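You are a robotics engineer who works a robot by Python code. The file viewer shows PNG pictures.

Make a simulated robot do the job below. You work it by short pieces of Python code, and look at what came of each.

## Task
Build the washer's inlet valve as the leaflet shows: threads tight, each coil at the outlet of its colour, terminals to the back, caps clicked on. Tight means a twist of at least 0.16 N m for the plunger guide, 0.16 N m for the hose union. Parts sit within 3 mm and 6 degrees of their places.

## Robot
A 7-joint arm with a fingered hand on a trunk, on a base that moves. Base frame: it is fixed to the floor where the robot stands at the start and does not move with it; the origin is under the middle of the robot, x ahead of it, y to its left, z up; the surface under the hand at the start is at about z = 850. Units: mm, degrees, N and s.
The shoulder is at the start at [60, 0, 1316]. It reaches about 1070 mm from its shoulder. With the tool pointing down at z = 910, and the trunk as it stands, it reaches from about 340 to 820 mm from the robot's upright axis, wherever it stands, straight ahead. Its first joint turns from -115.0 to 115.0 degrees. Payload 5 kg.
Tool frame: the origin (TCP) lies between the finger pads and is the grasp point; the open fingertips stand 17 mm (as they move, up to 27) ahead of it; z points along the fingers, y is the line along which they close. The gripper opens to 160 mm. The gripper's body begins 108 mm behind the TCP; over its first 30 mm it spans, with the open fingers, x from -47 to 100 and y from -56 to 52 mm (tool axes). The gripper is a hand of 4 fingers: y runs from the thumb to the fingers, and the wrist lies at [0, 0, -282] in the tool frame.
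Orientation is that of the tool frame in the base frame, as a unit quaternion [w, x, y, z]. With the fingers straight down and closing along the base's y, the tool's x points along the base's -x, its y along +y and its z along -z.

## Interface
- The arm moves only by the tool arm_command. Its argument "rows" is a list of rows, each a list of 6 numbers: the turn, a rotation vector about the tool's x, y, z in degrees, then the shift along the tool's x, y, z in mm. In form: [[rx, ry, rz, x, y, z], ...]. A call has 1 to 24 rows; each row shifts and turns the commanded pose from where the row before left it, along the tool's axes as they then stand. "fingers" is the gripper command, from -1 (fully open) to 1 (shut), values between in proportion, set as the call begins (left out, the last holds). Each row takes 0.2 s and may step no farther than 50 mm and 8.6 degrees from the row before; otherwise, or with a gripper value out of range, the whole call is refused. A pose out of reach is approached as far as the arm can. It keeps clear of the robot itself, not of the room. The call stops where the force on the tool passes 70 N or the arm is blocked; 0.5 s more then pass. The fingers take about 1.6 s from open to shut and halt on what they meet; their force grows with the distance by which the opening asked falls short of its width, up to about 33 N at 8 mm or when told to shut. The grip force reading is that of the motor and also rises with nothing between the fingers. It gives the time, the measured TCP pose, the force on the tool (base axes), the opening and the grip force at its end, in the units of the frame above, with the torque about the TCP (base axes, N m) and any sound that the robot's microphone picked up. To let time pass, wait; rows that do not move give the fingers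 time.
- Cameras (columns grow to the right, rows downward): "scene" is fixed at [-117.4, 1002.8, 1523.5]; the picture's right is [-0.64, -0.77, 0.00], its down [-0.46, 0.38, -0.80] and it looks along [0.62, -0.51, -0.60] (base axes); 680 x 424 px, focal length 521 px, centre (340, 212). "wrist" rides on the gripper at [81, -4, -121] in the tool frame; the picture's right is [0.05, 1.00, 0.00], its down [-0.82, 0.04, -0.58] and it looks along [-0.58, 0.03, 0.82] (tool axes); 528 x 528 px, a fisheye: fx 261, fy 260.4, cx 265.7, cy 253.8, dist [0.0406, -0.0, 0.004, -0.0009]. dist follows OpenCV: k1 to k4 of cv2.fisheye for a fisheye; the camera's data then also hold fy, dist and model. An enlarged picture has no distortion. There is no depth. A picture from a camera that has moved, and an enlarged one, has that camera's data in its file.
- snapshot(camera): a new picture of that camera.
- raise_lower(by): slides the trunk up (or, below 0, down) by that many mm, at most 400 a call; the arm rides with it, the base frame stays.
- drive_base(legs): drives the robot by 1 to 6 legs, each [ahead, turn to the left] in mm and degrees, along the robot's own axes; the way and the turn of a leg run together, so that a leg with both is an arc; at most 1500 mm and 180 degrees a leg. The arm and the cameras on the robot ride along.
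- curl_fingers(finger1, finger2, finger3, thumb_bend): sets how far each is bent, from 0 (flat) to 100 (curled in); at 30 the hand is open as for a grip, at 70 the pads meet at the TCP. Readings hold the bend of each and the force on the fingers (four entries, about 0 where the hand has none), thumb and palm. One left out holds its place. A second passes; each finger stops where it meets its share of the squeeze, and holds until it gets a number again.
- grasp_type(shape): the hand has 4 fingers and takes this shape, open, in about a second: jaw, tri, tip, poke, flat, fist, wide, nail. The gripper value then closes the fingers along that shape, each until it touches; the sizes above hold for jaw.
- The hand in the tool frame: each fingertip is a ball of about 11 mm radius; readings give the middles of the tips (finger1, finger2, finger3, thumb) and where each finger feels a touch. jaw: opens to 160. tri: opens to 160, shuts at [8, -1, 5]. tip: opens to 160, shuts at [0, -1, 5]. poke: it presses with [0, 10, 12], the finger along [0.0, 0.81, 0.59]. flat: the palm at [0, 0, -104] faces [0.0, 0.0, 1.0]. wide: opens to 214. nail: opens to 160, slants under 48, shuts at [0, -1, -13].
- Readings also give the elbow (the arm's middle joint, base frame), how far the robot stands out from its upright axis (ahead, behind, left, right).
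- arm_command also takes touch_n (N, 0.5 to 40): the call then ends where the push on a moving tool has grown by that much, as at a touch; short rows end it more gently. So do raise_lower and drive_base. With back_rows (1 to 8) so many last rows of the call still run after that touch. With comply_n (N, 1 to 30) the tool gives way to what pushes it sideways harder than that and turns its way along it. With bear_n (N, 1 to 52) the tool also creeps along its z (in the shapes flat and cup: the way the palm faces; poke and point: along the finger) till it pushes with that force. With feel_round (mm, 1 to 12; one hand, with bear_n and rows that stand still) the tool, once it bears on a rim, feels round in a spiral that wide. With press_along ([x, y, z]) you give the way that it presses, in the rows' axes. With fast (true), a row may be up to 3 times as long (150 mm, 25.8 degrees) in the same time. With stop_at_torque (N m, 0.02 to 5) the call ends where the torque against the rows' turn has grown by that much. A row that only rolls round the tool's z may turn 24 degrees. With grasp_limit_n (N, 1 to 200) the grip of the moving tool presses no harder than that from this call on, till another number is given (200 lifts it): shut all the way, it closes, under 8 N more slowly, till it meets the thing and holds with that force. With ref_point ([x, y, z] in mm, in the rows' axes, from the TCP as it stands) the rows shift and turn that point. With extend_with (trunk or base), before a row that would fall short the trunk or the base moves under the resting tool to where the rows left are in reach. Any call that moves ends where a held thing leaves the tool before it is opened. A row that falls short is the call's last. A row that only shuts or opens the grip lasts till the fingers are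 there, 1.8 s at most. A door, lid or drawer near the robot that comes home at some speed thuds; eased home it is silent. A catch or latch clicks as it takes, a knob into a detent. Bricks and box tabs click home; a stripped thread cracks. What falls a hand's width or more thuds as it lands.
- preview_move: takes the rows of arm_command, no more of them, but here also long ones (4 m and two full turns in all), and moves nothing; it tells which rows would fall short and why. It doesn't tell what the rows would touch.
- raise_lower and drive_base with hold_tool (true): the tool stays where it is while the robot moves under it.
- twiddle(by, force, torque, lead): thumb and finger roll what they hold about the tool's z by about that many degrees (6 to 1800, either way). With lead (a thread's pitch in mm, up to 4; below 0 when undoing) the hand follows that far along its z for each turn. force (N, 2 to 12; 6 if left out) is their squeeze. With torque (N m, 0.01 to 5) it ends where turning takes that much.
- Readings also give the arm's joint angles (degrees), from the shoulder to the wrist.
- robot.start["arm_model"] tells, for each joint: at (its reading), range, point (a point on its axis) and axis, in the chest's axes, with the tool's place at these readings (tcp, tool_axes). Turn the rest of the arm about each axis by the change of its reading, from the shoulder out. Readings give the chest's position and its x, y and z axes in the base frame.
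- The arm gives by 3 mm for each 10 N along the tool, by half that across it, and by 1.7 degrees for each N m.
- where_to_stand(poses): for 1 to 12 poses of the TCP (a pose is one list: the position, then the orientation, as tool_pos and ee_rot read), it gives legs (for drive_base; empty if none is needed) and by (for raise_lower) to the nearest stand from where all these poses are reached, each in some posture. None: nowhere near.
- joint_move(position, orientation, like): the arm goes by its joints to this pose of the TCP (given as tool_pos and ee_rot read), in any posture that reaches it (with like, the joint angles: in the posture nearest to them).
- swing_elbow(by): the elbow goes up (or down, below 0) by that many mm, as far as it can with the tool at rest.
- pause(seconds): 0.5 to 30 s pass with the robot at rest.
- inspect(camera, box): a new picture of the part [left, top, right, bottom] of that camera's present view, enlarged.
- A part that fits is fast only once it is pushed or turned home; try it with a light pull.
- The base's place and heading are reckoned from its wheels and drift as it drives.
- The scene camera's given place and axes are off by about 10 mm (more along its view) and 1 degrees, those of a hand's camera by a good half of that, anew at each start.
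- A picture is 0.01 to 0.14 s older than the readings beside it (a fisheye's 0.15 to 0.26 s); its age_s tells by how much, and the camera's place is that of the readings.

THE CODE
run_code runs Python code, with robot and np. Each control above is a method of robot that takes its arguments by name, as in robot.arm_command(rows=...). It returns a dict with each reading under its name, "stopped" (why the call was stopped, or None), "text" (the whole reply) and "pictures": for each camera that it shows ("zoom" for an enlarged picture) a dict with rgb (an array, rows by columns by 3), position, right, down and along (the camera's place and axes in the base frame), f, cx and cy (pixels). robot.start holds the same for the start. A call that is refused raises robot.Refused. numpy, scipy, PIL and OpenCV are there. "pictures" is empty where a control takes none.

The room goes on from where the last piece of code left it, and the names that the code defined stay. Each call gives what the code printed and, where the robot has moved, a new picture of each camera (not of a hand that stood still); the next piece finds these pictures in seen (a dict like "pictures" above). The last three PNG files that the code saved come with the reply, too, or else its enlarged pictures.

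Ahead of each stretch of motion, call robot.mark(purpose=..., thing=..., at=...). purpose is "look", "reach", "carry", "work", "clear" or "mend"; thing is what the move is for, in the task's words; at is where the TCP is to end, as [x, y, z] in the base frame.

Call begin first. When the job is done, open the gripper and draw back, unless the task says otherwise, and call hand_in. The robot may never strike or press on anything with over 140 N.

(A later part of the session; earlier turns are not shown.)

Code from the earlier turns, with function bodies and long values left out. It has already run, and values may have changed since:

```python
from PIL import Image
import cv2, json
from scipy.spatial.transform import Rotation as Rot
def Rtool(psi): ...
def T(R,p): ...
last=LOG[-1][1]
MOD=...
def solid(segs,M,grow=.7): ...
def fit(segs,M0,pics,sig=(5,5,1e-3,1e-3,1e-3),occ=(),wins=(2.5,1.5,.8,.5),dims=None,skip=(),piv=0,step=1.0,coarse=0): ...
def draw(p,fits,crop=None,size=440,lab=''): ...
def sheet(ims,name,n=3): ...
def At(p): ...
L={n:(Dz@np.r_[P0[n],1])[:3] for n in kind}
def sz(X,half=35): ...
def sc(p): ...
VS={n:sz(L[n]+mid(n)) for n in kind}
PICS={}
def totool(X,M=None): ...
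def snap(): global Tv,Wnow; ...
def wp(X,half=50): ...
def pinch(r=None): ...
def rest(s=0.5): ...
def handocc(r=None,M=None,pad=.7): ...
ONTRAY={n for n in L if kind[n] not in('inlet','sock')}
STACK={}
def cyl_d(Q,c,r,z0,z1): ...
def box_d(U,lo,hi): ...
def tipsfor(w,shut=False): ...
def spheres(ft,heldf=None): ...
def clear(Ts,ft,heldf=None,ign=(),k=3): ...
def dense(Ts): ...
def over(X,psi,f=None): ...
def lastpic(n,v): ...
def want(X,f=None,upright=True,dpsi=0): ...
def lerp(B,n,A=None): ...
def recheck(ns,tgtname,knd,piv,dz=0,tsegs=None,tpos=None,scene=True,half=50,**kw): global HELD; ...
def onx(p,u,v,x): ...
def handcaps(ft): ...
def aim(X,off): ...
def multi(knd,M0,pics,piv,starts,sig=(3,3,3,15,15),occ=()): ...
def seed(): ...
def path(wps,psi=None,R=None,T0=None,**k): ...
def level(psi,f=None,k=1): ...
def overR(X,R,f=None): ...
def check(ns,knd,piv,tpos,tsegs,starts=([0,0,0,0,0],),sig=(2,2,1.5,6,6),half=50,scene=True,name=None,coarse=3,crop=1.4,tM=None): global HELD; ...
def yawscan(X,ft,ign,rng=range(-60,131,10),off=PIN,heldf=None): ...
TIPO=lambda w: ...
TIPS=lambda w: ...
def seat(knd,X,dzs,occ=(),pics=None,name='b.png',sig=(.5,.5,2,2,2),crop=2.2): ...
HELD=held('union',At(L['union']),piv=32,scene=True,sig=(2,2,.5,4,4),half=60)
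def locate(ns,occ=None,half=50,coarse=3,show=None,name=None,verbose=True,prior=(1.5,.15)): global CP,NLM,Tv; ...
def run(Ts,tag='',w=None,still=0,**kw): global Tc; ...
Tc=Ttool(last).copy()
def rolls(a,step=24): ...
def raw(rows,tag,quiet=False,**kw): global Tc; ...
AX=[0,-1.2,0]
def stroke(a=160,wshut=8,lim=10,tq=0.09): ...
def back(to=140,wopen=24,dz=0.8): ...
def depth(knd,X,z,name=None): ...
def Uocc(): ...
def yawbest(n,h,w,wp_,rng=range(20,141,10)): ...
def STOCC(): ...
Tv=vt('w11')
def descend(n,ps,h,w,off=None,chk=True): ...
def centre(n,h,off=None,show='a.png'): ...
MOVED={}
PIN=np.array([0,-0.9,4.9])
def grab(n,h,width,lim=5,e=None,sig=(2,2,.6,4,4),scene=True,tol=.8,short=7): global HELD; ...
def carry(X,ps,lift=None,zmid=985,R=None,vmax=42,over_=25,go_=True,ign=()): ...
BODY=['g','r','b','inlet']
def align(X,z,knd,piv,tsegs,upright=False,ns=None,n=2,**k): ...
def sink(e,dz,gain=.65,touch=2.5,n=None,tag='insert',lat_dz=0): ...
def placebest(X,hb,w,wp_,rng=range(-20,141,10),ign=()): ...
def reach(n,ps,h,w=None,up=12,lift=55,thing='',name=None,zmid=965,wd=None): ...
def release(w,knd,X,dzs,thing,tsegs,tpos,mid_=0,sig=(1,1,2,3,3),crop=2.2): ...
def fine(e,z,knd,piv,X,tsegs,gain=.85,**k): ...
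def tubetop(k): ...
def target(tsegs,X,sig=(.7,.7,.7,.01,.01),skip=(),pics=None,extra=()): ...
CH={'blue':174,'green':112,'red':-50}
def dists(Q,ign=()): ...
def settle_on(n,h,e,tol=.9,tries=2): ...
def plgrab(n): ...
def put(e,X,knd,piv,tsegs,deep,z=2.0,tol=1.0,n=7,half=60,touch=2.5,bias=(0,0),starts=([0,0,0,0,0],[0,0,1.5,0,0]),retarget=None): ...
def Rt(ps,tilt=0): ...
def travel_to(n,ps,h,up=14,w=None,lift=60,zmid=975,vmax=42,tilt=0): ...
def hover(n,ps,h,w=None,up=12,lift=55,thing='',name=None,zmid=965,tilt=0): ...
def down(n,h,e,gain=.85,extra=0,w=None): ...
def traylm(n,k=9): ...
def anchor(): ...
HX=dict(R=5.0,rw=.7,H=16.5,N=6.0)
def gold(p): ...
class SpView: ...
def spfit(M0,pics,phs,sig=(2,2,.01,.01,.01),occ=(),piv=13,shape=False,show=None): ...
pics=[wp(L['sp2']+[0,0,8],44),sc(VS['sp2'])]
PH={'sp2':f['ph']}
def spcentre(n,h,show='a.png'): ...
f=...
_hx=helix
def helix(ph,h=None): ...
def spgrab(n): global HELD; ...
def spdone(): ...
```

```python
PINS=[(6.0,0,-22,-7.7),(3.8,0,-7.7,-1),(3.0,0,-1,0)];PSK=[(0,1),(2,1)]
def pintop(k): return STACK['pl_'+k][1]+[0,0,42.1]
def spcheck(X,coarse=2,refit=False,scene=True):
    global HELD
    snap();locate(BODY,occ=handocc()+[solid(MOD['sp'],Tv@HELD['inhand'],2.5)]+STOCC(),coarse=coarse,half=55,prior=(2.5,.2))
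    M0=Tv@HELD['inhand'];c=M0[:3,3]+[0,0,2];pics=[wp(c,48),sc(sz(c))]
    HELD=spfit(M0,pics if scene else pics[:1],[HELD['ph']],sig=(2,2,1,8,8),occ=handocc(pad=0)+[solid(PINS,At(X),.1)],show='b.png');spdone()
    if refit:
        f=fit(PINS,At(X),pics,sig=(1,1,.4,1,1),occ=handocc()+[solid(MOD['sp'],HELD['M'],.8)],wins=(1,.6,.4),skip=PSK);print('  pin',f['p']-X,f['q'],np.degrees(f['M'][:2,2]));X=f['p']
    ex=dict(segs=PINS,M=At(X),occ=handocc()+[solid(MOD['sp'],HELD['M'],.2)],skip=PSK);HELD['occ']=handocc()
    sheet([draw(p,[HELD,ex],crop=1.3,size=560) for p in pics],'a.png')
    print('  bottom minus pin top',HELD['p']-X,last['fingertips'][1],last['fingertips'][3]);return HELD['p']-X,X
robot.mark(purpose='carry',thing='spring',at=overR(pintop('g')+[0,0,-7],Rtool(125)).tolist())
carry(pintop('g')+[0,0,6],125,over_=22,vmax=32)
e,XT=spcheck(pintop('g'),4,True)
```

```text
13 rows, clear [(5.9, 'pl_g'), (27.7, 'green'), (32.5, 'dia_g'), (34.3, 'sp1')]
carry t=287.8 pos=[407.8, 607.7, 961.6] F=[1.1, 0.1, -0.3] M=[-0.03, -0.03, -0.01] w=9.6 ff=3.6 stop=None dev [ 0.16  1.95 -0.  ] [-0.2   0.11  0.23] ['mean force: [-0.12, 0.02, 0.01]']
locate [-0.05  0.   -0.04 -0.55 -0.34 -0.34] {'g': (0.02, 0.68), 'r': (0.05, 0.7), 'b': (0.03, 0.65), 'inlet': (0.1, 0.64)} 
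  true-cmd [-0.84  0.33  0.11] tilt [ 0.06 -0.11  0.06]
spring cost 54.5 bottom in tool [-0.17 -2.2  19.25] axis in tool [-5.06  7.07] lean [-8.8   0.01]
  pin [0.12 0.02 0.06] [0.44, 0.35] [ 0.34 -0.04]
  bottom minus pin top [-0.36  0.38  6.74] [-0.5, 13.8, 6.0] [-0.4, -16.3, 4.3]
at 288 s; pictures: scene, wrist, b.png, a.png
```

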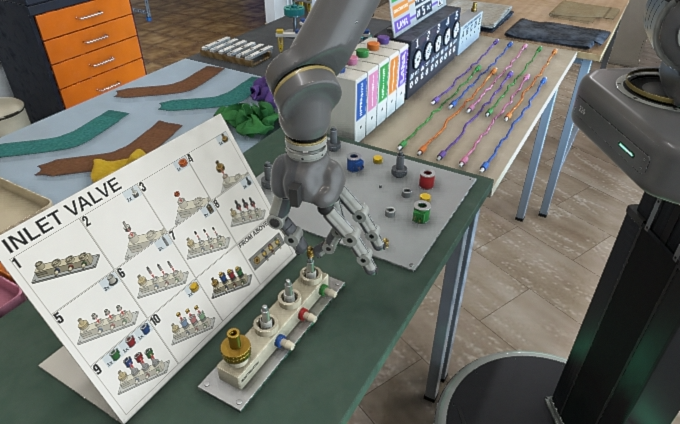

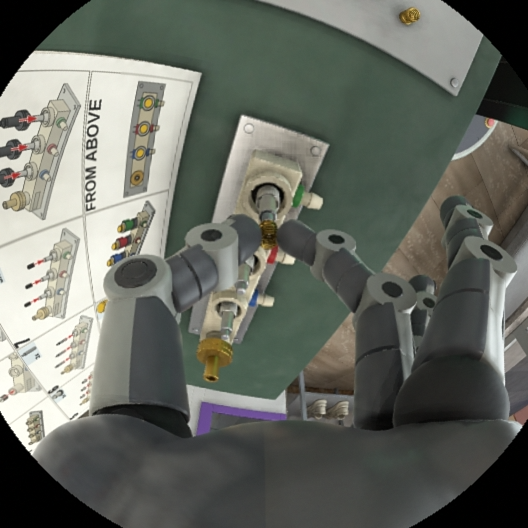

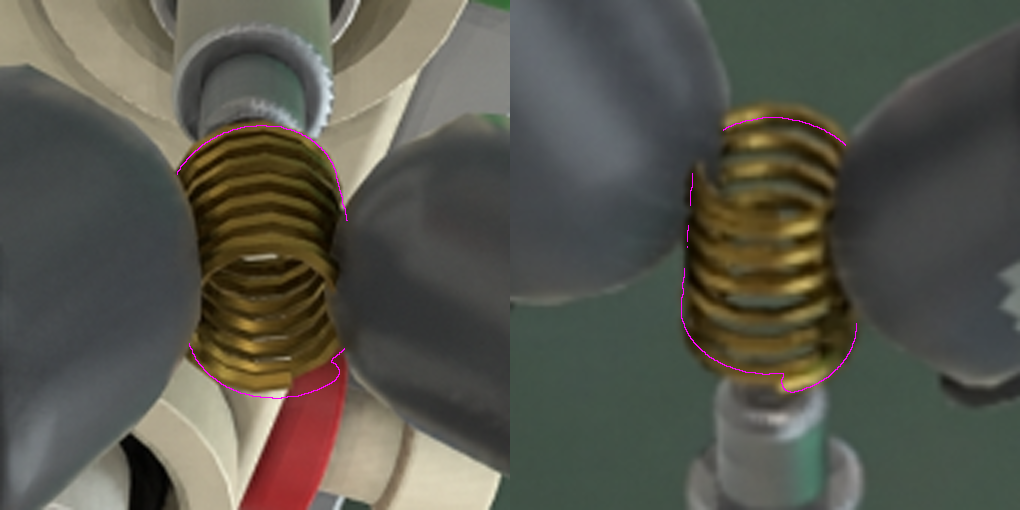

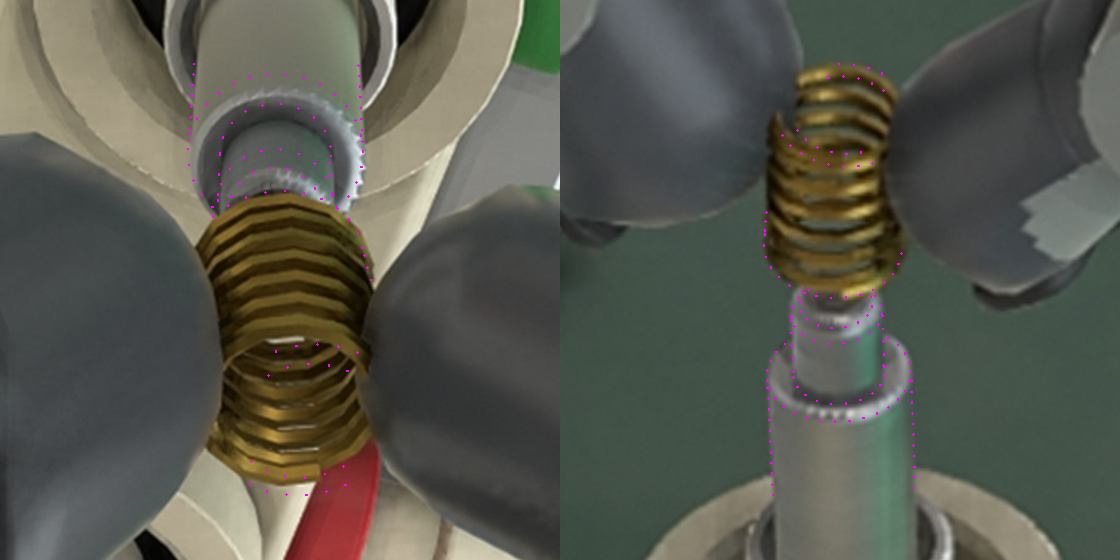

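```python
def gold(p):
    im=cv2.GaussianBlur(p['rgb'].astype(np.float32),(0,0),.7);R_,G_,B_=im[...,0],im[...,1],im[...,2]
    s=(G_-B_)/(G_+B_+10);return np.clip((s-.16)/.16,0,1)*(R_>G_*.95)*(R_<G_*2)
def pinfit(X,pics,extra=()):
    out=[]
    for d in([0,0,0],[1,0,0],[-1,0,0],[0,1,0],[0,-1,0],[0,0,1],[0,0,-1]):
        f=fit(PINS,At(np.array(X)+d),pics,sig=(1.5,1.5,1,1.5,1.5),occ=handocc()+list(extra),wins=(.8,.5,.35),skip=PSK);out.append((sum(f['q']),f))
    f=max(out,key=lambda b:b[0])[1];print('  pin',f['p']-X,f['q'],np.degrees(f['M'][:2,2]));return f
def spcheck(X,coarse=2,refit=False,scene=True,reset=None):
    global HELD
    snap();locate(BODY,occ=handocc()+[solid(MOD['sp'],Tv@HELD['inhand'],2.5)]+STOCC(),coarse=coarse,half=55,prior=(2.5,.2))
    M0=Tv@HELD['inhand'];c=M0[:3,3]+[0,0,2];pics=[wp(c,48),sc(sz(c))]
    HELD=spfit(M0,pics if scene else pics[:1],[HELD['ph']] if reset is None else reset,sig=(2,2,1,8,8),occ=handocc(pad=0)+[solid(PINS,At(X),.1)],show='b.png');spdone()
    tM=At(X)
    if refit: f=pinfit(X,pics,[solid(MOD['sp'],HELD['M'],.8)]);X=f['p'];tM=f['M']
    ex=dict(segs=PINS,M=tM,occ=handocc()+[solid(MOD['sp'],HELD['M'],.2)],skip=PSK);HELD['occ']=handocc()
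    sheet([draw(p,[HELD,ex],crop=1.3,size=560) for p in pics],'a.png')
    print('  bottom minus pin top',HELD['p']-X,last['fingertips'][1],last['fingertips'][3]);return HELD['p']-X,X
e,XT=spcheck(pintop('g'),2,True,reset=[HELD['ph']-.5,HELD['ph']-1])
```

```text
locate [-0.01  0.01 -0.04 -0.5  -0.47 -0.39] {'g': (0.03, 0.68), 'r': (0.08, 0.71), 'b': (0.03, 0.63), 'inlet': (0.04, 0.59)} 
  true-cmd [-0.81  0.27  0.11] tilt [ 0.1  -0.1   0.06]
spring cost 19.7 bottom in tool [-0.55 -2.13 19.27] axis in tool [0.22 4.64] lean [-3.77 -2.95]
  pin [-0.32  0.42  1.36] [0.51, 0.43] [ 0.22 -0.02]
  bottom minus pin top [-0.17  0.2   5.44] [-0.5, 13.8, 6.0] [-0.4, -16.3, 4.3]
at 288 s; pictures: b.png, a.png
```

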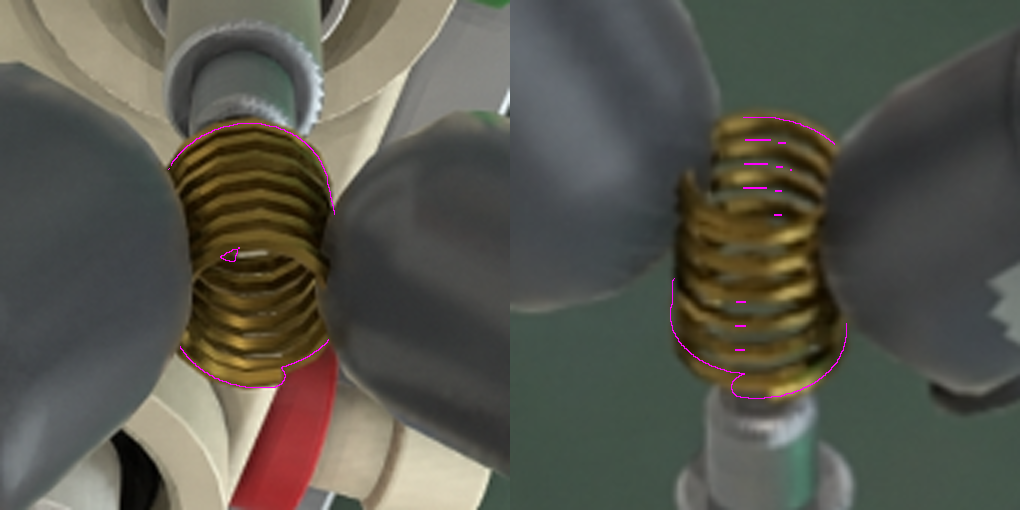

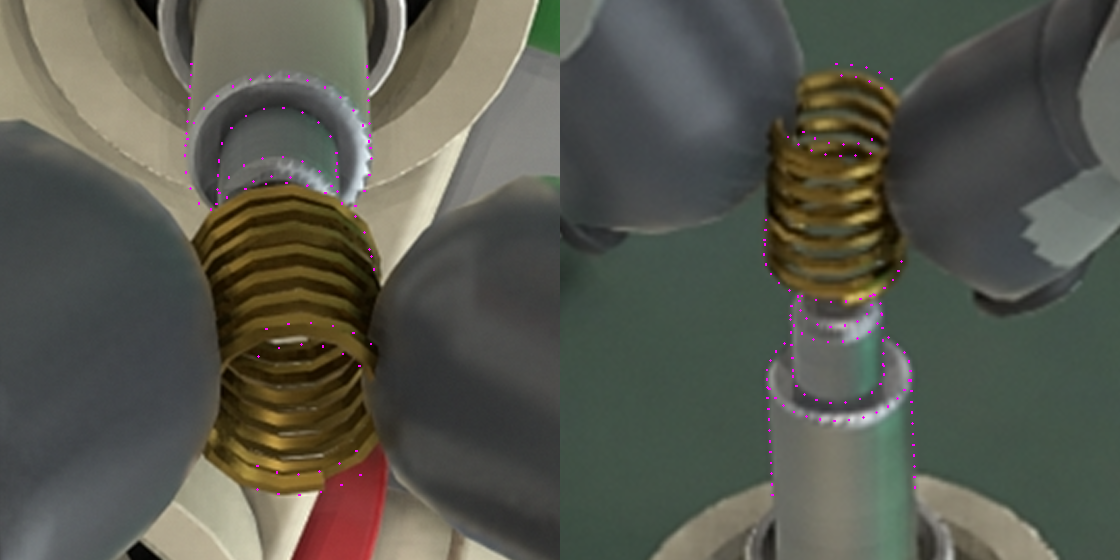

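```python
def spalign(e,X,z=1.6,gain=.85,up=.8):
    a=HELD['M'][:3,2];Rw=Rot.from_rotvec(np.cross(a,[0,0,1.])*up).as_matrix();B=HELD['p']
    goal=B-np.r_[gain*e[:2],e[2]-z];Tn=T(Rw@Tv[:3,:3],goal+Rw@(Tv[:3,3]-B));M=Tc@np.linalg.inv(Tv)@Tn
    run(lerp(M,2 if np.linalg.norm(M[:3,3]-Tc[:3,3])>2.5 else 1),'align',still=4);return spcheck(X)[0]
e=spalign(e,XT)
```

```text
align t=289.1 pos=[407.4, 607.5, 957.3] F=[0.1, -0.6, 0.0] M=[0.0, -0.02, -0.03] w=9.6 ff=3.5 stop=None dev [-1.4   1.14 -0.56] [-0.26  0.15  0.08] ['mean force: [0.09, 0.09, -0.18]']
locate [ 0.04  0.01  0.06 -0.13  0.16 -1.43] {'g': (0.03, 0.64), 'r': (0.06, 0.76), 'b': (0.09, 0.61), 'inlet': (0.42, 0.39)} 
  true-cmd [-0.79 -0.9   0.02] tilt [-2.07  2.89  0.  ]
spring cost 20.0 bottom in tool [-0.4  -2.22 18.93] axis in tool [0.69 4.78] lean [-0.63 -1.24]
  bottom minus pin top [ 0.18 -1.14  1.84] [-0.5, 13.8, 6.0] [-0.4, -16.3, 4.3]
at 289 s; pictures: scene, wrist, b.png, a.png
```

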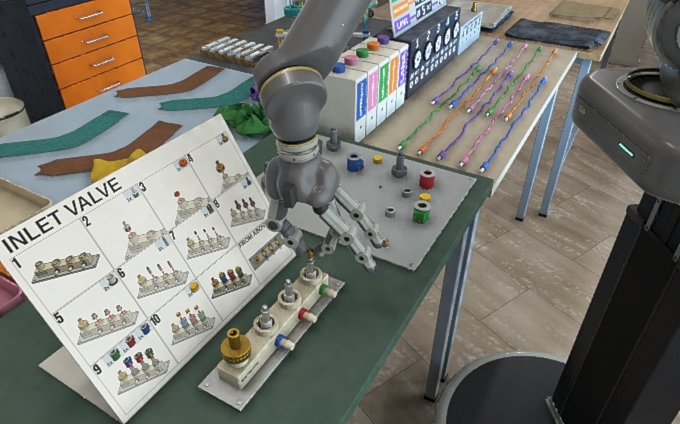

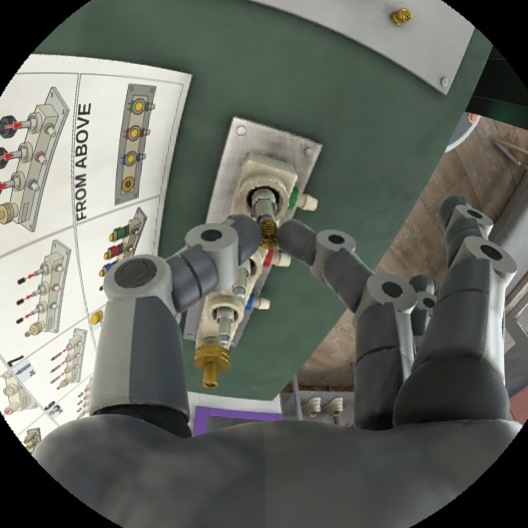

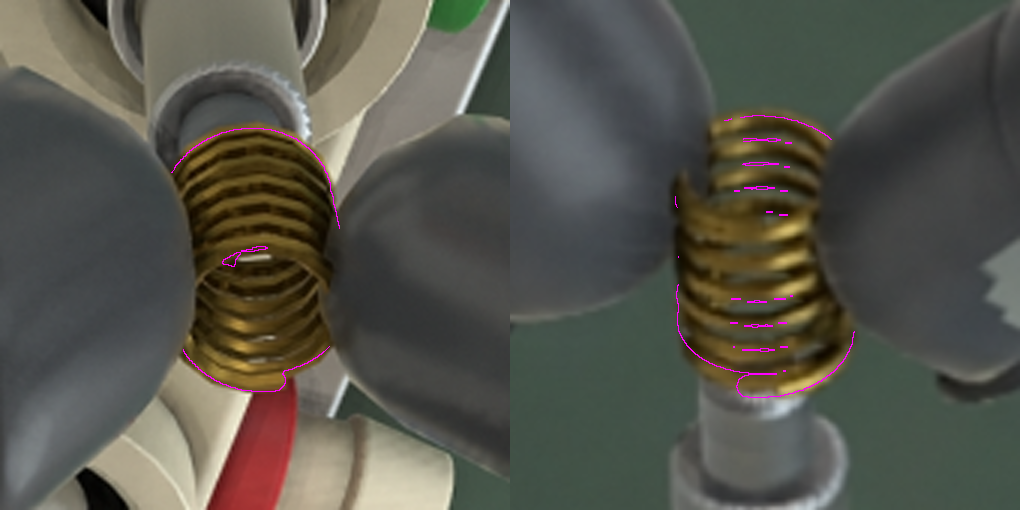

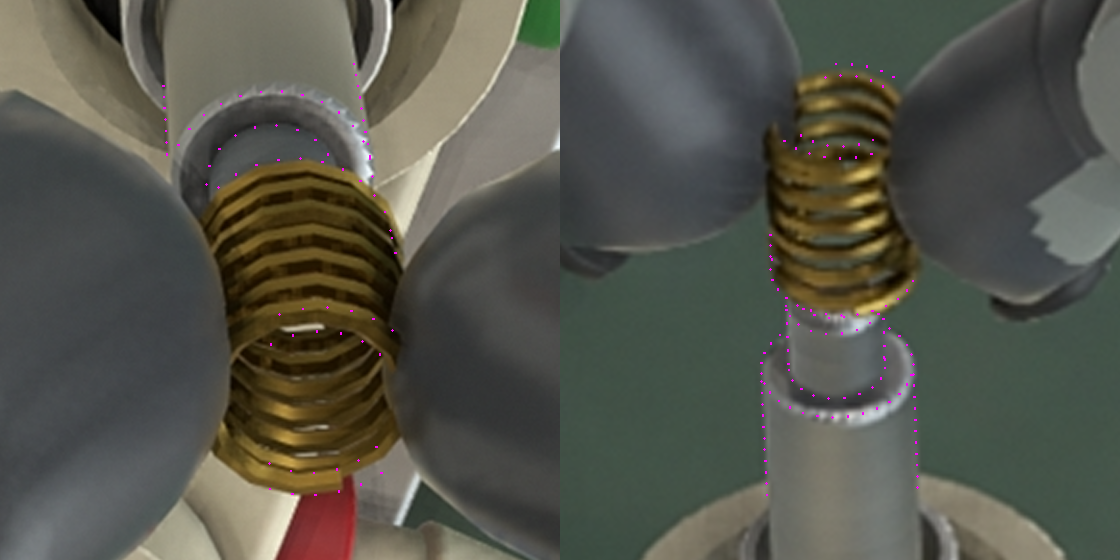

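```python
def spput(e,X):
    for k in range(2):
        if np.hypot(*e[:2])<.75: break
        e=spalign(e,X,z=1.2,gain=.75,up=0)
    if np.hypot(*e[:2])>1.1: print('not centred');return e
    sink(e,e[2]+7.2,gain=.6,n=4,touch=2);rest(.6);return spcheck(X)[0]
e=spput(e,XT)
```

```text
align t=290.2 pos=[408.1, 608.1, 956.2] F=[-0.2, -0.7, 0.2] M=[-0.02, 0.01, 0.03] w=9.6 ff=4.1 stop=None dev [-0.56  0.88 -1.02] [-0.26  0.15  0.08] ['mean force: [-0.06, 0.21, -0.35]']
locate [ 0.06  0.02 -0.02  0.45 -0.77 -1.14] {'g': (0.04, 0.62), 'r': (0.05, 0.67), 'b': (0.11, 0.6), 'inlet': (0.35, 0.43)} 
  true-cmd [-0.5  -1.68 -0.38] tilt [-2.06  2.95  0.02]
spring cost 17.6 bottom in tool [-0.46 -2.06 19.03] axis in tool [0.73 4.97] lean [-0.71 -1.39]
  bottom minus pin top [ 0.13 -1.12  0.7 ] [-0.5, 13.8, 6.0] [-0.4, -16.3, 4.3]
align t=291.3 pos=[408.2, 607.7, 956.5] F=[0.2, 0.2, -0.3] M=[0.0, -0.01, 0.02] w=9.6 ff=3.7 stop=None dev [-0.36 -0.36 -1.21] [-0.26  0.15  0.08] ['mean force: [0.01, 0.09, 0.27]']
locate [-0.02  0.01 -0.01 -0.02 -0.61  0.77] {'g': (0.03, 0.66), 'r': (0.04, 0.74), 'b': (0.02, 0.62), 'inlet': (0.21, 0.55)} 
  true-cmd [-0.26 -1.46 -0.17] tilt [-2.25  2.93  0.04]
spring cost 17.2 bottom in tool [-0.5  -2.01 19.18] axis in tool [0.7  4.91] lean [-0.69 -1.15]
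  bottom minus pin top [ 0.22 -0.12  1.25] [-0.5, 13.8, 6.0] [-0.4, -16.3, 4.3]
insert t=292.5 pos=[407.6, 608.3, 950.0] F=[-0.1, -0.4, 0.4] M=[0.02, 0.0, 0.0] w=9.6 ff=3.2 stop=None dev [-0.83  0.17  0.73] [-0.26  0.15  0.08] []
rest t=293.1 pos=[407.7, 608.2, 950.3] F=[0.2, 0.4, -0.3] M=[0.01, 0.01, -0.01] w=9.6 ff=3.6 stop=None
locate [ 0.03  0.01  0.1  -0.23  0.59  0.14] {'g': (0.02, 0.64), 'r': (0.1, 0.74), 'b': (0.06, 0.69)} 
  true-cmd [-0.37 -1.11  0.38] tilt [-2.2   2.92  0.  ]
spring cost 12.2 bottom in tool [-0.35 -2.11 19.13] axis in tool [0.12 5.07] lean [-1.17 -0.81]
  bottom minus pin top [ 0.14  0.25 -6.6 ] [-0.5, 13.8, 6.0] [-0.4, -16.3, 4.3]
at 293 s; pictures: scene, wrist, b.png, a.png
```

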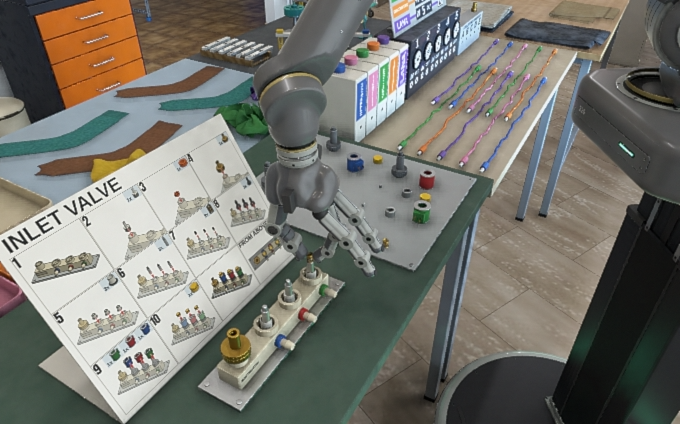

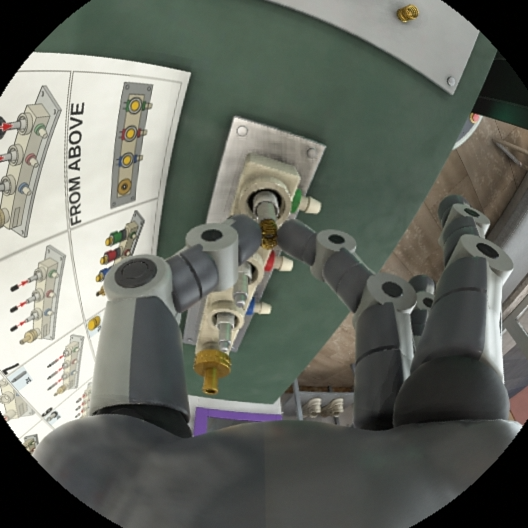

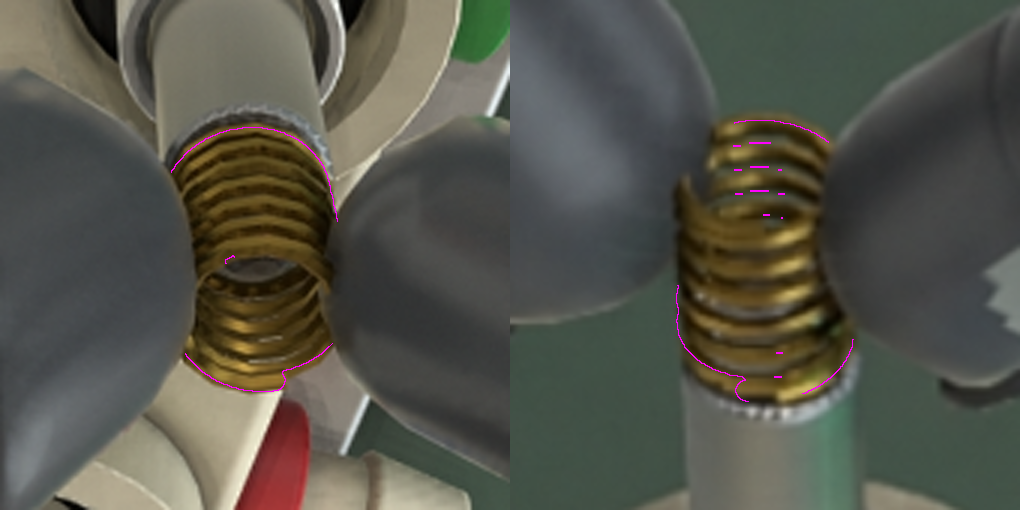

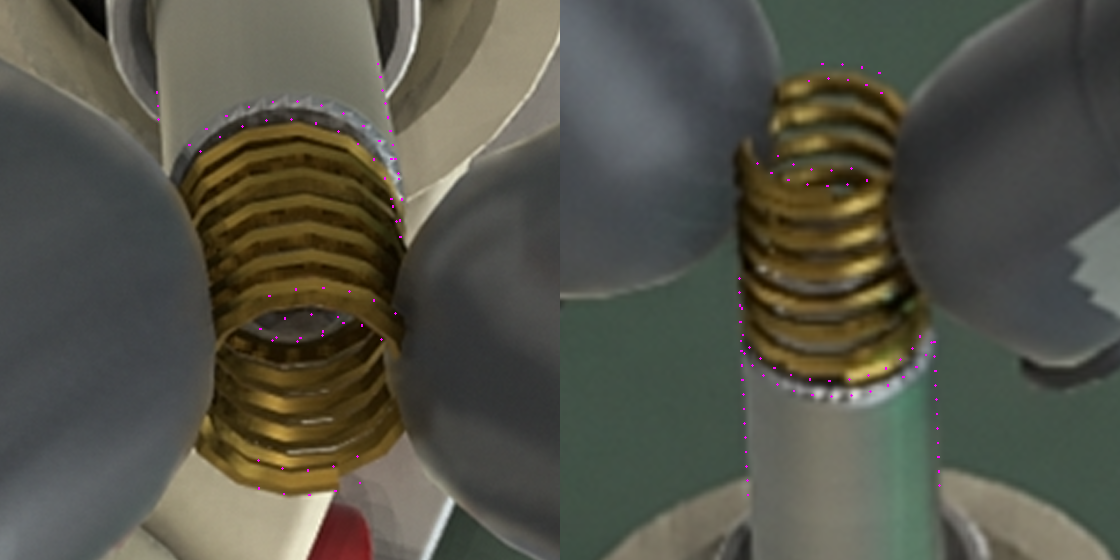

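```python
def sprelease(k,X,w=23):
    robot.mark(purpose='clear',thing='spring',at=(Tc[:3,3]+[0,0,50]).tolist())
    run([],'open',w=w,still=2)
    locate(BODY,occ=handocc()+STOCC()+[solid(MOD['sp'],At(X+[0,0,-7.7]),2)],coarse=2,half=55,verbose=False);seed()
    pics=[wp(X,48),sc(sz(X))];M0=HELD['M'].copy()
    f=spfit(M0,pics,[HELD['ph']],sig=(1,1,2,6,6),occ=handocc(pad=0),show='a.png');print('spring seat',f['p']-X,'lean',np.degrees(f['M'][:2,2]),f['cost'])
    STACK['sp_'+k]=([(5.9,0,0,16.5)],X+[0,0,-7.7])
sprelease('g',XT)
yawbest('sp1',14.3,23,11.6,range(-10,151,10))
```

```text
open t=294.6 pos=[407.7, 608.3, 950.3] F=[-0.4, 0.8, 0.6] M=[0.02, -0.01, 0.03] w=22.2 ff=0.0 stop=None dev [-0.73  0.17  1.03] [-0.26  0.15  0.08] ['mean force: [-0.04, 0.04, -0.06]']
spring seat [-0.21  0.05 -7.41] lean [ 0.99 -1.79] 30.1
sp1 -10:18(hpl1) 0:19(hpl1) 10:16(hpl1) 20:14(hpl1) 30:11(hpl1) 40:7(hpl1) 50:3(hpl1) 60:-1(hpl1) 70:-4(hpl1) 80:-6(hpl1) 90:-7(hpl1) 100:-6(hpl1) 110:-4(hpl1) 120:-1(hpl1) 130:3(hpl1) 140:7(hpl1) 150:1(green)
at 295 s; pictures: scene, wrist, a.png
```

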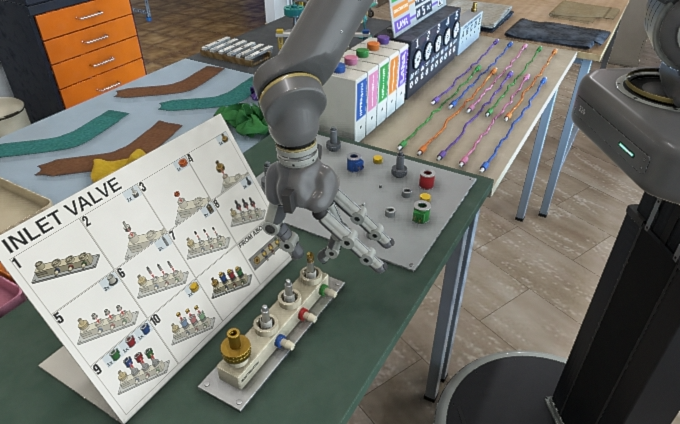

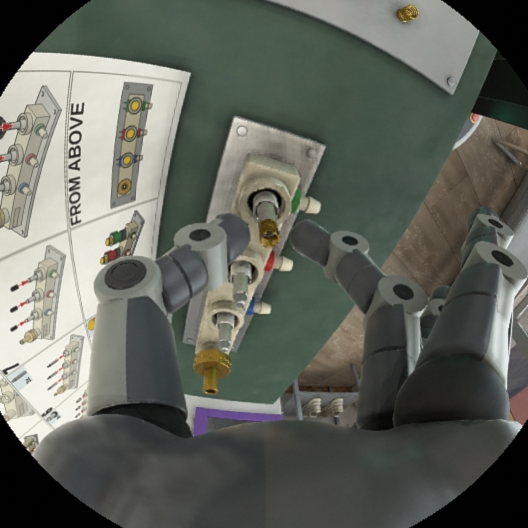

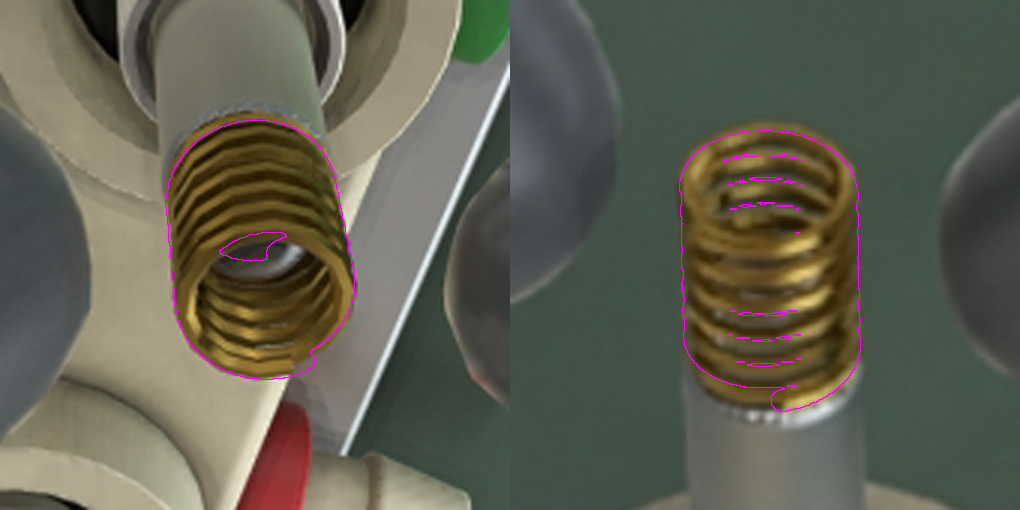

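```python
import inspect as _I
names=[k for k,v in globals().items() if callable(v) and getattr(v,'__module__',None) in (None,'__main__','builtins') or (hasattr(v,'__code__') and v.__code__.co_filename.startswith('<'))]
out=[]
for k in names:
    v=globals()[k]
    try:
        out.append(k+str(_I.signature(v)))
    except Exception as e:
        pass
print('\n'.join(out))
print({k:np.round(v,1).tolist() for k,v in L.items()})
```

```text
insp(cam, box, name=None)
camR(p)
ray(p, u, v)
proj(p, X)
tri(rays)
onz(p, u, v, z)
adj(p, d)
unpack(x)
res(x)
Rtool(psi)
quat(R)
Rq(q)
uv(X)
brief(r)
rec(r, tag='')
T(R, p)
Tcam(p)
Ttool(r)
szoom(X, half=36, name=None, cam=None)
sample(p, X)
side(p, xy, z0, z1, hw, s=8, lab='')
szc(X, half=35)
g_of(w)
rows_from(T0, Ts)
psi_of(M)
path(wps, psi=None, R=None, T0=None, **k)
run(Ts, tag='', w=None, still=0, **kw)
go(wps, psi=None, tag='', w=None, still=0, kw={}, **pk)
inside(segs, Q, eps=0.15)
edges(segs, M, cam, occ=(), step=1.0, skip=())
idpts(segs, Id)
capsule(a, b, r)
solid(segs, M, grow=0.7)
prep(p)
search(p, uv, nv, w)
pose_of(x, M0, piv=0)
fit(segs, M0, pics, sig=(5, 5, 0.001, 0.001, 0.001), occ=(), wins=(2.5, 1.5, 0.8, 0.5), dims=None, skip=(), piv=0, step=1.0, coarse=0)
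draw(p, fits, crop=None, size=440, lab='')
sheet(ims, name, n=3)
At(p)
setpose(p, M)
dT(d)
mid(n)
wz(X, half=44, W=None)
wc(p)
sz(X, half=35)
sc(p)
addobs(view, n, p, f, sig)
BA(verbose=True)
drawtips(p, tips, rad=11)
wview(name, ns, sig=0.12, coarse=3, half=44, prior=(0.6, 0.12), show=None, occ=())
drawballs(p, tips, rad=11, k=2)
totool(X, M=None)
onx(p, u, v, x)
tcp_for(X, psi, off=array([ 0.2, -1.1,  4.8]))
snap()
handocc(r=None, M=None, pad=0.7)
devs()
vt(name)
vpics(n)
locate(ns, occ=None, half=50, coarse=3, show=None, name=None, verbose=True, prior=(1.5, 0.15))
wp(X, half=50)
nudge(d, tag='nudge', n=None, still=2, w=None, dpsi=0, **kw)
pinch(r=None)
rest(s=0.5)
held(knd, M0, half=50, sig=(2, 2, 0.5, 4, 4), piv=None, extra=(), scene=False, wins=(1.5, 1, 0.6, 0.5), occ=(), name='a.png', save=True)
two_link(a, b, la, lb, side)
handcaps(ft)
xyz(u, v, z)
cyl_d(Q, c, r, z0, z1)
box_d(U, lo, hi)
dists(Q, ign=())
tipsfor(w, shut=False)
spheres(ft, heldf=None)
clear(Ts, ft, heldf=None, ign=(), k=3)
dense(Ts)
over(X, psi, f=None)
lastpic(n, v)
hocc(Q)
want(X, f=None, upright=True, dpsi=0)
lerp(B, n, A=None)
recheck(ns, tgtname, knd, piv, dz=0, tsegs=None, tpos=None, scene=True, half=50, **kw)
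STOCC()
_hc(ft)
aim(X, off)
multi(knd, M0, pics, piv, starts, sig=(3, 3, 3, 15, 15), occ=())
seed()
_path(wps, psi=None, vmax=40, wmax=7.5, rad=25, T0=None, acc=14, vend=6)
level(psi, f=None, k=1)
overR(X, R, f=None)
check(ns, knd, piv, tpos, tsegs, starts=([0, 0, 0, 0, 0],), sig=(2, 2, 1.5, 6, 6), half=50, scene=True, name=None, coarse=3, crop=1.4, tM=None)
yawscan(X, ft, ign, rng=range(-60, 131, 10), off=array([ 0.2, -1.1,  4.8]), heldf=None)
TIPO(w)
TIPS(w)
seat(knd, X, dzs, occ=(), pics=None, name='b.png', sig=(0.5, 0.5, 2, 2, 2), crop=2.2)
rolls(a, step=24)
raw(rows, tag, quiet=False, **kw)
stroke(a=160, wshut=8, lim=10, tq=0.09)
back(to=140, wopen=24, dz=0.8)
depth(knd, X, z, name=None)
Uocc()
yawbest(n, h, w, wp_, rng=range(20, 141, 10))
traylm(n, k=9)
travel_to(n, ps, h, up=14, w=None, lift=60, zmid=975, vmax=42, tilt=0)
descend(n, ps, h, w, off=None, chk=True)
centre(n, h, off=None, show='a.png')
grab(n, h, width, lim=5, e=None, sig=(2, 2, 0.6, 4, 4), scene=True, tol=0.8, short=7)
carry(X, ps, lift=None, zmid=985, R=None, vmax=42, over_=25, go_=True, ign=())
align(X, z, knd, piv, tsegs, upright=False, ns=None, n=2, **k)
sink(e, dz, gain=0.65, touch=2.5, n=None, tag='insert', lat_dz=0)
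placebest(X, hb, w, wp_, rng=range(-20, 141, 10), ign=())
reach(n, ps, h, w=None, up=12, lift=55, thing='', name=None, zmid=965, wd=None)
release(w, knd, X, dzs, thing, tsegs, tpos, mid_=0, sig=(1, 1, 2, 3, 3), crop=2.2)
fine(e, z, knd, piv, X, tsegs, gain=0.85, **k)
plgrab(n)
tubetop(k)
target(tsegs, X, sig=(0.7, 0.7, 0.7, 0.01, 0.01), skip=(), pics=None, extra=())
_d(Q, ign=())
settle_on(n, h, e, tol=0.9, tries=2)
put(e, X, knd, piv, tsegs, deep, z=2.0, tol=1.0, n=7, half=60, touch=2.5, bias=(0, 0), starts=([0, 0, 0, 0, 0], [0, 0, 1.5, 0, 0]), retarget=None)
Rt(ps, tilt=0)
hover(n, ps, h, w=None, up=12, lift=55, thing='', name=None, zmid=965, tilt=0)
down(n, h, e, gain=0.85, extra=0, w=None)
anchor()
helix(ph, h=None)
gold(p)
SpView(p, M, occ=())
spfit(M0, pics, phs, sig=(2, 2, 0.01, 0.01, 0.01), occ=(), piv=13, shape=False, show=None)
spcentre(n, h, show='a.png')
_hx(ph, h=None)
spgrab(n)
spdone()
pintop(k)
spcheck(X, coarse=2, refit=False, scene=True, reset=None)
pinfit(X, pics, extra=())
spalign(e, X, z=1.6, gain=0.85, up=0.8)
spput(e, X)
sprelease(k, X, w=23)
{'strainer': [628.9, 400.0, 855.9], 'ring': [774.8, 361.3, 855.9], 'union': [606.8, 466.6, 855.9], 'dia1': [714.3, 356.9, 855.9], 'dia2': [641.1, 349.5, 855.9], 'dia3': [563.5, 345.3, 855.9], 'pl1': [456.5, 416.9, 855.9], 'pl2': [485.6, 337.1, 855.9], 'pl3': [514.8, 257.1, 855.9], 'sp1': [417.1, 417.4, 855.9], 'sp2': [413.2, 368.6, 855.9], 'sp3': [663.8, 489.9, 855.9], 'g1': [742.5, 473.3, 855.9], 'g2': [783.5, 248.9, 855.9], 'g3': [584.7, 209.8, 855.9], 'blue': [677.0, 272.1, 855.9], 'green': [433.1, 297.1, 855.9], 'red': [513.2, 192.8, 855.9], 'cap1': [692.7, 436.9, 855.9], 'cap2': [473.7, 240.2, 855.9], 'cap3': [664.0, 204.7, 855.9], 'inlet': [340.3, 795.4, 913.2], 'b': [364.2, 729.6, 901.1], 'r': [386.5, 668.4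, 901.1], 'g': [408.8, 607.1, 901.1], 'h1': [456.8, 417.6, 855.9], 'h2': [485.8, 337.2, 855.9], 'h3': [416.6, 205.2, 855.9], 'p0': [517.2, 439.6, 855.9], 'p1': [546.6, 359.5, 855.9], 'p2': [336.1, 525.8, 855.9]}
at 295 s; pictures: none, as the robot has not moved
```

```python
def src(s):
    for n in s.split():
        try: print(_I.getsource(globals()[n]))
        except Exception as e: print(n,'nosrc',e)
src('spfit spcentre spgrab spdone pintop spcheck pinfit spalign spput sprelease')
```

```text
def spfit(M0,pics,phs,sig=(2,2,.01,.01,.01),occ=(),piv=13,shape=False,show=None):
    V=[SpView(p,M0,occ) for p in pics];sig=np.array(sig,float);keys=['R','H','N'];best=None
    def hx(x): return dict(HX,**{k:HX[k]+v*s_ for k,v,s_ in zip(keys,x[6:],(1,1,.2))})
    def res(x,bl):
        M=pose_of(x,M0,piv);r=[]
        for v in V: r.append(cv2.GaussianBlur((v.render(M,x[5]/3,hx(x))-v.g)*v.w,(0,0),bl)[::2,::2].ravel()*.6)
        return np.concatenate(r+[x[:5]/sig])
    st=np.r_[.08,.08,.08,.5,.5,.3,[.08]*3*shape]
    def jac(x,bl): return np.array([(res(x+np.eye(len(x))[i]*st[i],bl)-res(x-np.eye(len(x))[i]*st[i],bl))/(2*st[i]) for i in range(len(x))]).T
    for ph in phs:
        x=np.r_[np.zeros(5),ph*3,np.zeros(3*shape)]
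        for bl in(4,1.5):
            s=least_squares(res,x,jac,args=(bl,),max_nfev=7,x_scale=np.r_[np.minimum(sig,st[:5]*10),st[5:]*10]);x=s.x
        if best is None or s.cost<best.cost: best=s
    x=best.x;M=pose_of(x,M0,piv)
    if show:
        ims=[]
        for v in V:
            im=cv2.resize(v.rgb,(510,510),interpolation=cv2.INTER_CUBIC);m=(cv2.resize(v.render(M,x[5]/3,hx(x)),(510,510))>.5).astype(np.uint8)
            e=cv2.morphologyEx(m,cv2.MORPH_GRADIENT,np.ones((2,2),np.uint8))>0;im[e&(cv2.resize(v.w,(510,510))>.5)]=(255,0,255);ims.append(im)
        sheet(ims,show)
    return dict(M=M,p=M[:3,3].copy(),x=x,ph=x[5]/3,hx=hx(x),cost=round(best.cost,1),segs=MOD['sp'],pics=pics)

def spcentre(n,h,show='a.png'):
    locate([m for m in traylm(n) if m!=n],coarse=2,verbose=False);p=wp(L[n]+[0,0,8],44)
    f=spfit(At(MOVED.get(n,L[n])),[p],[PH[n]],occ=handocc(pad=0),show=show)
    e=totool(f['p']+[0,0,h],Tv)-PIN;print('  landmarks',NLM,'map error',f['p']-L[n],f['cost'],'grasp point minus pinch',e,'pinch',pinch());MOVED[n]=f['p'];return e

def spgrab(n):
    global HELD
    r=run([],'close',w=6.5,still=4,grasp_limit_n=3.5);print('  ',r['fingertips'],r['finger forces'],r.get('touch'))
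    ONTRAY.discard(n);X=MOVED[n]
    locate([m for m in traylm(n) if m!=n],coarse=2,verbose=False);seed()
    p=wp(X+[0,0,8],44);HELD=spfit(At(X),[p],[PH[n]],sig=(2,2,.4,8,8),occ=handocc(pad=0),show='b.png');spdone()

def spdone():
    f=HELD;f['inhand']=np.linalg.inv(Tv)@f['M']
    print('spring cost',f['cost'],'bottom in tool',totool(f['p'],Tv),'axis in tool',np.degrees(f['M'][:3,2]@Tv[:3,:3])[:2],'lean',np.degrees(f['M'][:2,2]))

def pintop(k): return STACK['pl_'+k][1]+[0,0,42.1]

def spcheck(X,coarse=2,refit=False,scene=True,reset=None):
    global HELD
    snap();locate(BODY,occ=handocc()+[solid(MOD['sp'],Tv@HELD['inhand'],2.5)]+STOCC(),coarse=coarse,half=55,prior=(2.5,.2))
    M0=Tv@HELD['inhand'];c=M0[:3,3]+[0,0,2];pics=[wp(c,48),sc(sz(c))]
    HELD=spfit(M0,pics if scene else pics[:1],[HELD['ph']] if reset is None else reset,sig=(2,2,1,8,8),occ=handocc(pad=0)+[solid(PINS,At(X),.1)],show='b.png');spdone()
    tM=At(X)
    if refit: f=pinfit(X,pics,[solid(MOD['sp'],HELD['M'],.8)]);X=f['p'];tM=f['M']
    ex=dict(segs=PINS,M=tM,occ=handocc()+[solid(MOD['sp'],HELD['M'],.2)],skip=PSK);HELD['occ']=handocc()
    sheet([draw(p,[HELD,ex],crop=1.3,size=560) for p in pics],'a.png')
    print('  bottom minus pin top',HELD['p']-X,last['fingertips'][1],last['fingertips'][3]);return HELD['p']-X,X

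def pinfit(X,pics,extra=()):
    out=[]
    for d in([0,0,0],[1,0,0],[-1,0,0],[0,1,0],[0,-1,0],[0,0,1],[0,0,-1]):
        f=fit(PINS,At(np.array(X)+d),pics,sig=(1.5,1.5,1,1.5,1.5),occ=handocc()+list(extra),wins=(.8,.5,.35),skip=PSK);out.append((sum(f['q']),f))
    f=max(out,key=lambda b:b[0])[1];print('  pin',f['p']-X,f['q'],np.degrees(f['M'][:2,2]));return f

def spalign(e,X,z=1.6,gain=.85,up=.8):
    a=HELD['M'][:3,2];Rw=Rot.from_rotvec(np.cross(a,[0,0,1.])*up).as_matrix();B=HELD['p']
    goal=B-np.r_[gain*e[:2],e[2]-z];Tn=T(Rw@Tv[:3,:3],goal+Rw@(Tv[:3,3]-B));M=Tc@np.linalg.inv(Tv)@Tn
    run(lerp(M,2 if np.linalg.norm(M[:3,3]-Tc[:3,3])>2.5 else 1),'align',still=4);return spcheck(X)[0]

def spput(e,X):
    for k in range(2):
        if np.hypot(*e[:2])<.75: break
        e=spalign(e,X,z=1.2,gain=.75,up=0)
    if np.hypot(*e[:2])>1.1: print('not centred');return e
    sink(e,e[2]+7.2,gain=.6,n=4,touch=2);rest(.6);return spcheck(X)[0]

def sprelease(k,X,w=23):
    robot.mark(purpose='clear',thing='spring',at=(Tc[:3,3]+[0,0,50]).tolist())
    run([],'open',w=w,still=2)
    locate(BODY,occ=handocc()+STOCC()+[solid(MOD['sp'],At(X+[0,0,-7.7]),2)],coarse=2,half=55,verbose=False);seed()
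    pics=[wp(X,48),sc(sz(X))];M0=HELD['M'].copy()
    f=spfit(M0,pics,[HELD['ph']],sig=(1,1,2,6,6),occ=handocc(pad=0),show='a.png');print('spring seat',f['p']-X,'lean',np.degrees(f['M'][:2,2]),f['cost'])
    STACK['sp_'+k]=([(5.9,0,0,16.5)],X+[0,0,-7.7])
at 295 s; pictures: none, as the robot has not moved
```

```python
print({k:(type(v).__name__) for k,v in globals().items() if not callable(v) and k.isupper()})
print(VS.keys(), CH, AX, PIN)
print({k:len(v) for k,v in PICS.items()})
print(last['text'])
print(Tc,Tv)
```

```text
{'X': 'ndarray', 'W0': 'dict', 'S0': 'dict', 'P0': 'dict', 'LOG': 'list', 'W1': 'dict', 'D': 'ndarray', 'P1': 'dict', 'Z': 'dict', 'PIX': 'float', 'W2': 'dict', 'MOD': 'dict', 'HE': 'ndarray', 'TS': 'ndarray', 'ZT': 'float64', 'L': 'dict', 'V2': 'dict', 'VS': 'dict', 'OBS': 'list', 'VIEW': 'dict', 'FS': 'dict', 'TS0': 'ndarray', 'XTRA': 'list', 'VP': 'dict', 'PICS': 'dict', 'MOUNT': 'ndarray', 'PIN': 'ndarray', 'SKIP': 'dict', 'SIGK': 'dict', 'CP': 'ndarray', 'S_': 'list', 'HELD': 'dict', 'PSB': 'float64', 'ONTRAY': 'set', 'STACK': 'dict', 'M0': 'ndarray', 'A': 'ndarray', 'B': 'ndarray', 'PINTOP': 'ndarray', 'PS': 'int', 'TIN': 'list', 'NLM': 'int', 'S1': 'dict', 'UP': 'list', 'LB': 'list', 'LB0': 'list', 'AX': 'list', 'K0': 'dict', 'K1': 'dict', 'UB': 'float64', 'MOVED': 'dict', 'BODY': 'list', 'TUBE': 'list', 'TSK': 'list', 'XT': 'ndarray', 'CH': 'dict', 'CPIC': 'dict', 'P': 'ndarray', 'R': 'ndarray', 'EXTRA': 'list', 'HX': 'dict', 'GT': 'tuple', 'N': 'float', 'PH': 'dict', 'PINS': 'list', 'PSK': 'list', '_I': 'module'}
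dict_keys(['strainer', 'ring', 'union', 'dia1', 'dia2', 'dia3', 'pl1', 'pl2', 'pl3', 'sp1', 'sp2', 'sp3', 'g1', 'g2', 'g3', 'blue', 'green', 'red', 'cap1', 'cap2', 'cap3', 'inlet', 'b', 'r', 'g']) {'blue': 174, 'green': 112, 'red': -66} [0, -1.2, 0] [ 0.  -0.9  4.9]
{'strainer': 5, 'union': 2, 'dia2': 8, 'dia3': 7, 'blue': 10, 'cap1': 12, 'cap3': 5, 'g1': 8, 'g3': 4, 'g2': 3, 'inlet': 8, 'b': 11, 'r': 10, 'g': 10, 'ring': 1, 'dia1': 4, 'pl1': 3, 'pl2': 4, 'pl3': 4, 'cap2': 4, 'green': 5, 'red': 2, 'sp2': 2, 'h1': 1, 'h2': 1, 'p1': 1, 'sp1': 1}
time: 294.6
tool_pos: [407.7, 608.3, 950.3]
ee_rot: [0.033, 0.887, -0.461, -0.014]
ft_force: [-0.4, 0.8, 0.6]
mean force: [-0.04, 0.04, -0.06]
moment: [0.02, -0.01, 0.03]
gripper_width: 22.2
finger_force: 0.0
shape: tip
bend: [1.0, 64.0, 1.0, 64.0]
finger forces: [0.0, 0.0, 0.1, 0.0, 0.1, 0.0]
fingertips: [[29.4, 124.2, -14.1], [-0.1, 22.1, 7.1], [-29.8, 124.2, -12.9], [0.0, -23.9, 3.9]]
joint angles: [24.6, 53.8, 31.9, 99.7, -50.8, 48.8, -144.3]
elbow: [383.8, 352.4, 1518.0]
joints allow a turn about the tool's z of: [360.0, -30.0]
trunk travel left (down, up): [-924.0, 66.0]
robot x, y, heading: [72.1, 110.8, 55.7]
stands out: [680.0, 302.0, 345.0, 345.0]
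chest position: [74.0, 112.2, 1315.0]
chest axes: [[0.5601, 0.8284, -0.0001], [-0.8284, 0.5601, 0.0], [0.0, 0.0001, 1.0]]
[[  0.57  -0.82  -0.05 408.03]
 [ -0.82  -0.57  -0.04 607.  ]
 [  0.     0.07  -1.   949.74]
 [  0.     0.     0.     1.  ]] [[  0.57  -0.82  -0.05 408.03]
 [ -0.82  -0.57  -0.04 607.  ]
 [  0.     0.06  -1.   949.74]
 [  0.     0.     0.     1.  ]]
at 295 s; pictures: none, as the robot has not moved
```

```python
n='sp1'
yawbest(n,15,22,6.5,rng=range(-10,41,5))
e=hover(n,10,15,w=22,up=14,lift=60,thing='spring for the red outlet',zmid=975)
p=wp(L[n]+[0,0,8],44)
f=spfit(At(L[n]),[p,sc(VS[n])],[0,1.05,2.1,3.14,4.2,5.2],sig=(2,2,.1,.01,.01),occ=handocc(pad=0),show='a.png');PH[n]=f['ph'];print(f['p']-L[n],f['cost'],f['ph'])
```

```text
sp1 -10:17(hpl1) -5:18(hpl1) 0:18(hpl1) 5:17(hpl1) 10:16(hpl1) 15:15(hpl1) 20:14(hpl1) 25:12(hpl1) 30:11(hpl1) 35:9(hpl1) 40:7(hpl1)
19 rows, clear [(9.1, 'sp1'), (12.7, 'sp_g'), (22.1, 'pl_g')]
travel t=299.3 pos=[415.6, 420.5, 890.1] F=[0.7, 0.4, -0.4] M=[0.02, -0.05, 0.03] w=22.2 ff=0.0 stop=None dev [-1.3   2.25  0.29] [0.   0.   0.21] ['mean force: [0.28, -0.26, -0.05]']
locate [-0.08  0.04 -0.11  1.32  0.45  0.71] {'sp1': (0.33, 0.34), 'h1': (0.15, 0.6), 'p0': (0.11, 0.48), 'p1': (0.19, 0.37), 'green': (0.12, 0.46), 'cap2': (0.07, 0.5), 'cap1': (0.08, 0.49), 'red': (0.08, 0.53)} 
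  true-cmd [0.87 1.3  0.49] tilt [-0.38  0.04 -0.05]
  hover error [ 1.05 -1.   14.5 ] world [ -0.87  -1.27 -14.5 ]
[-0.29  0.47  0.02] 27.8 2.8797041650141275
at 299 s; pictures: scene, wrist, a.png
```

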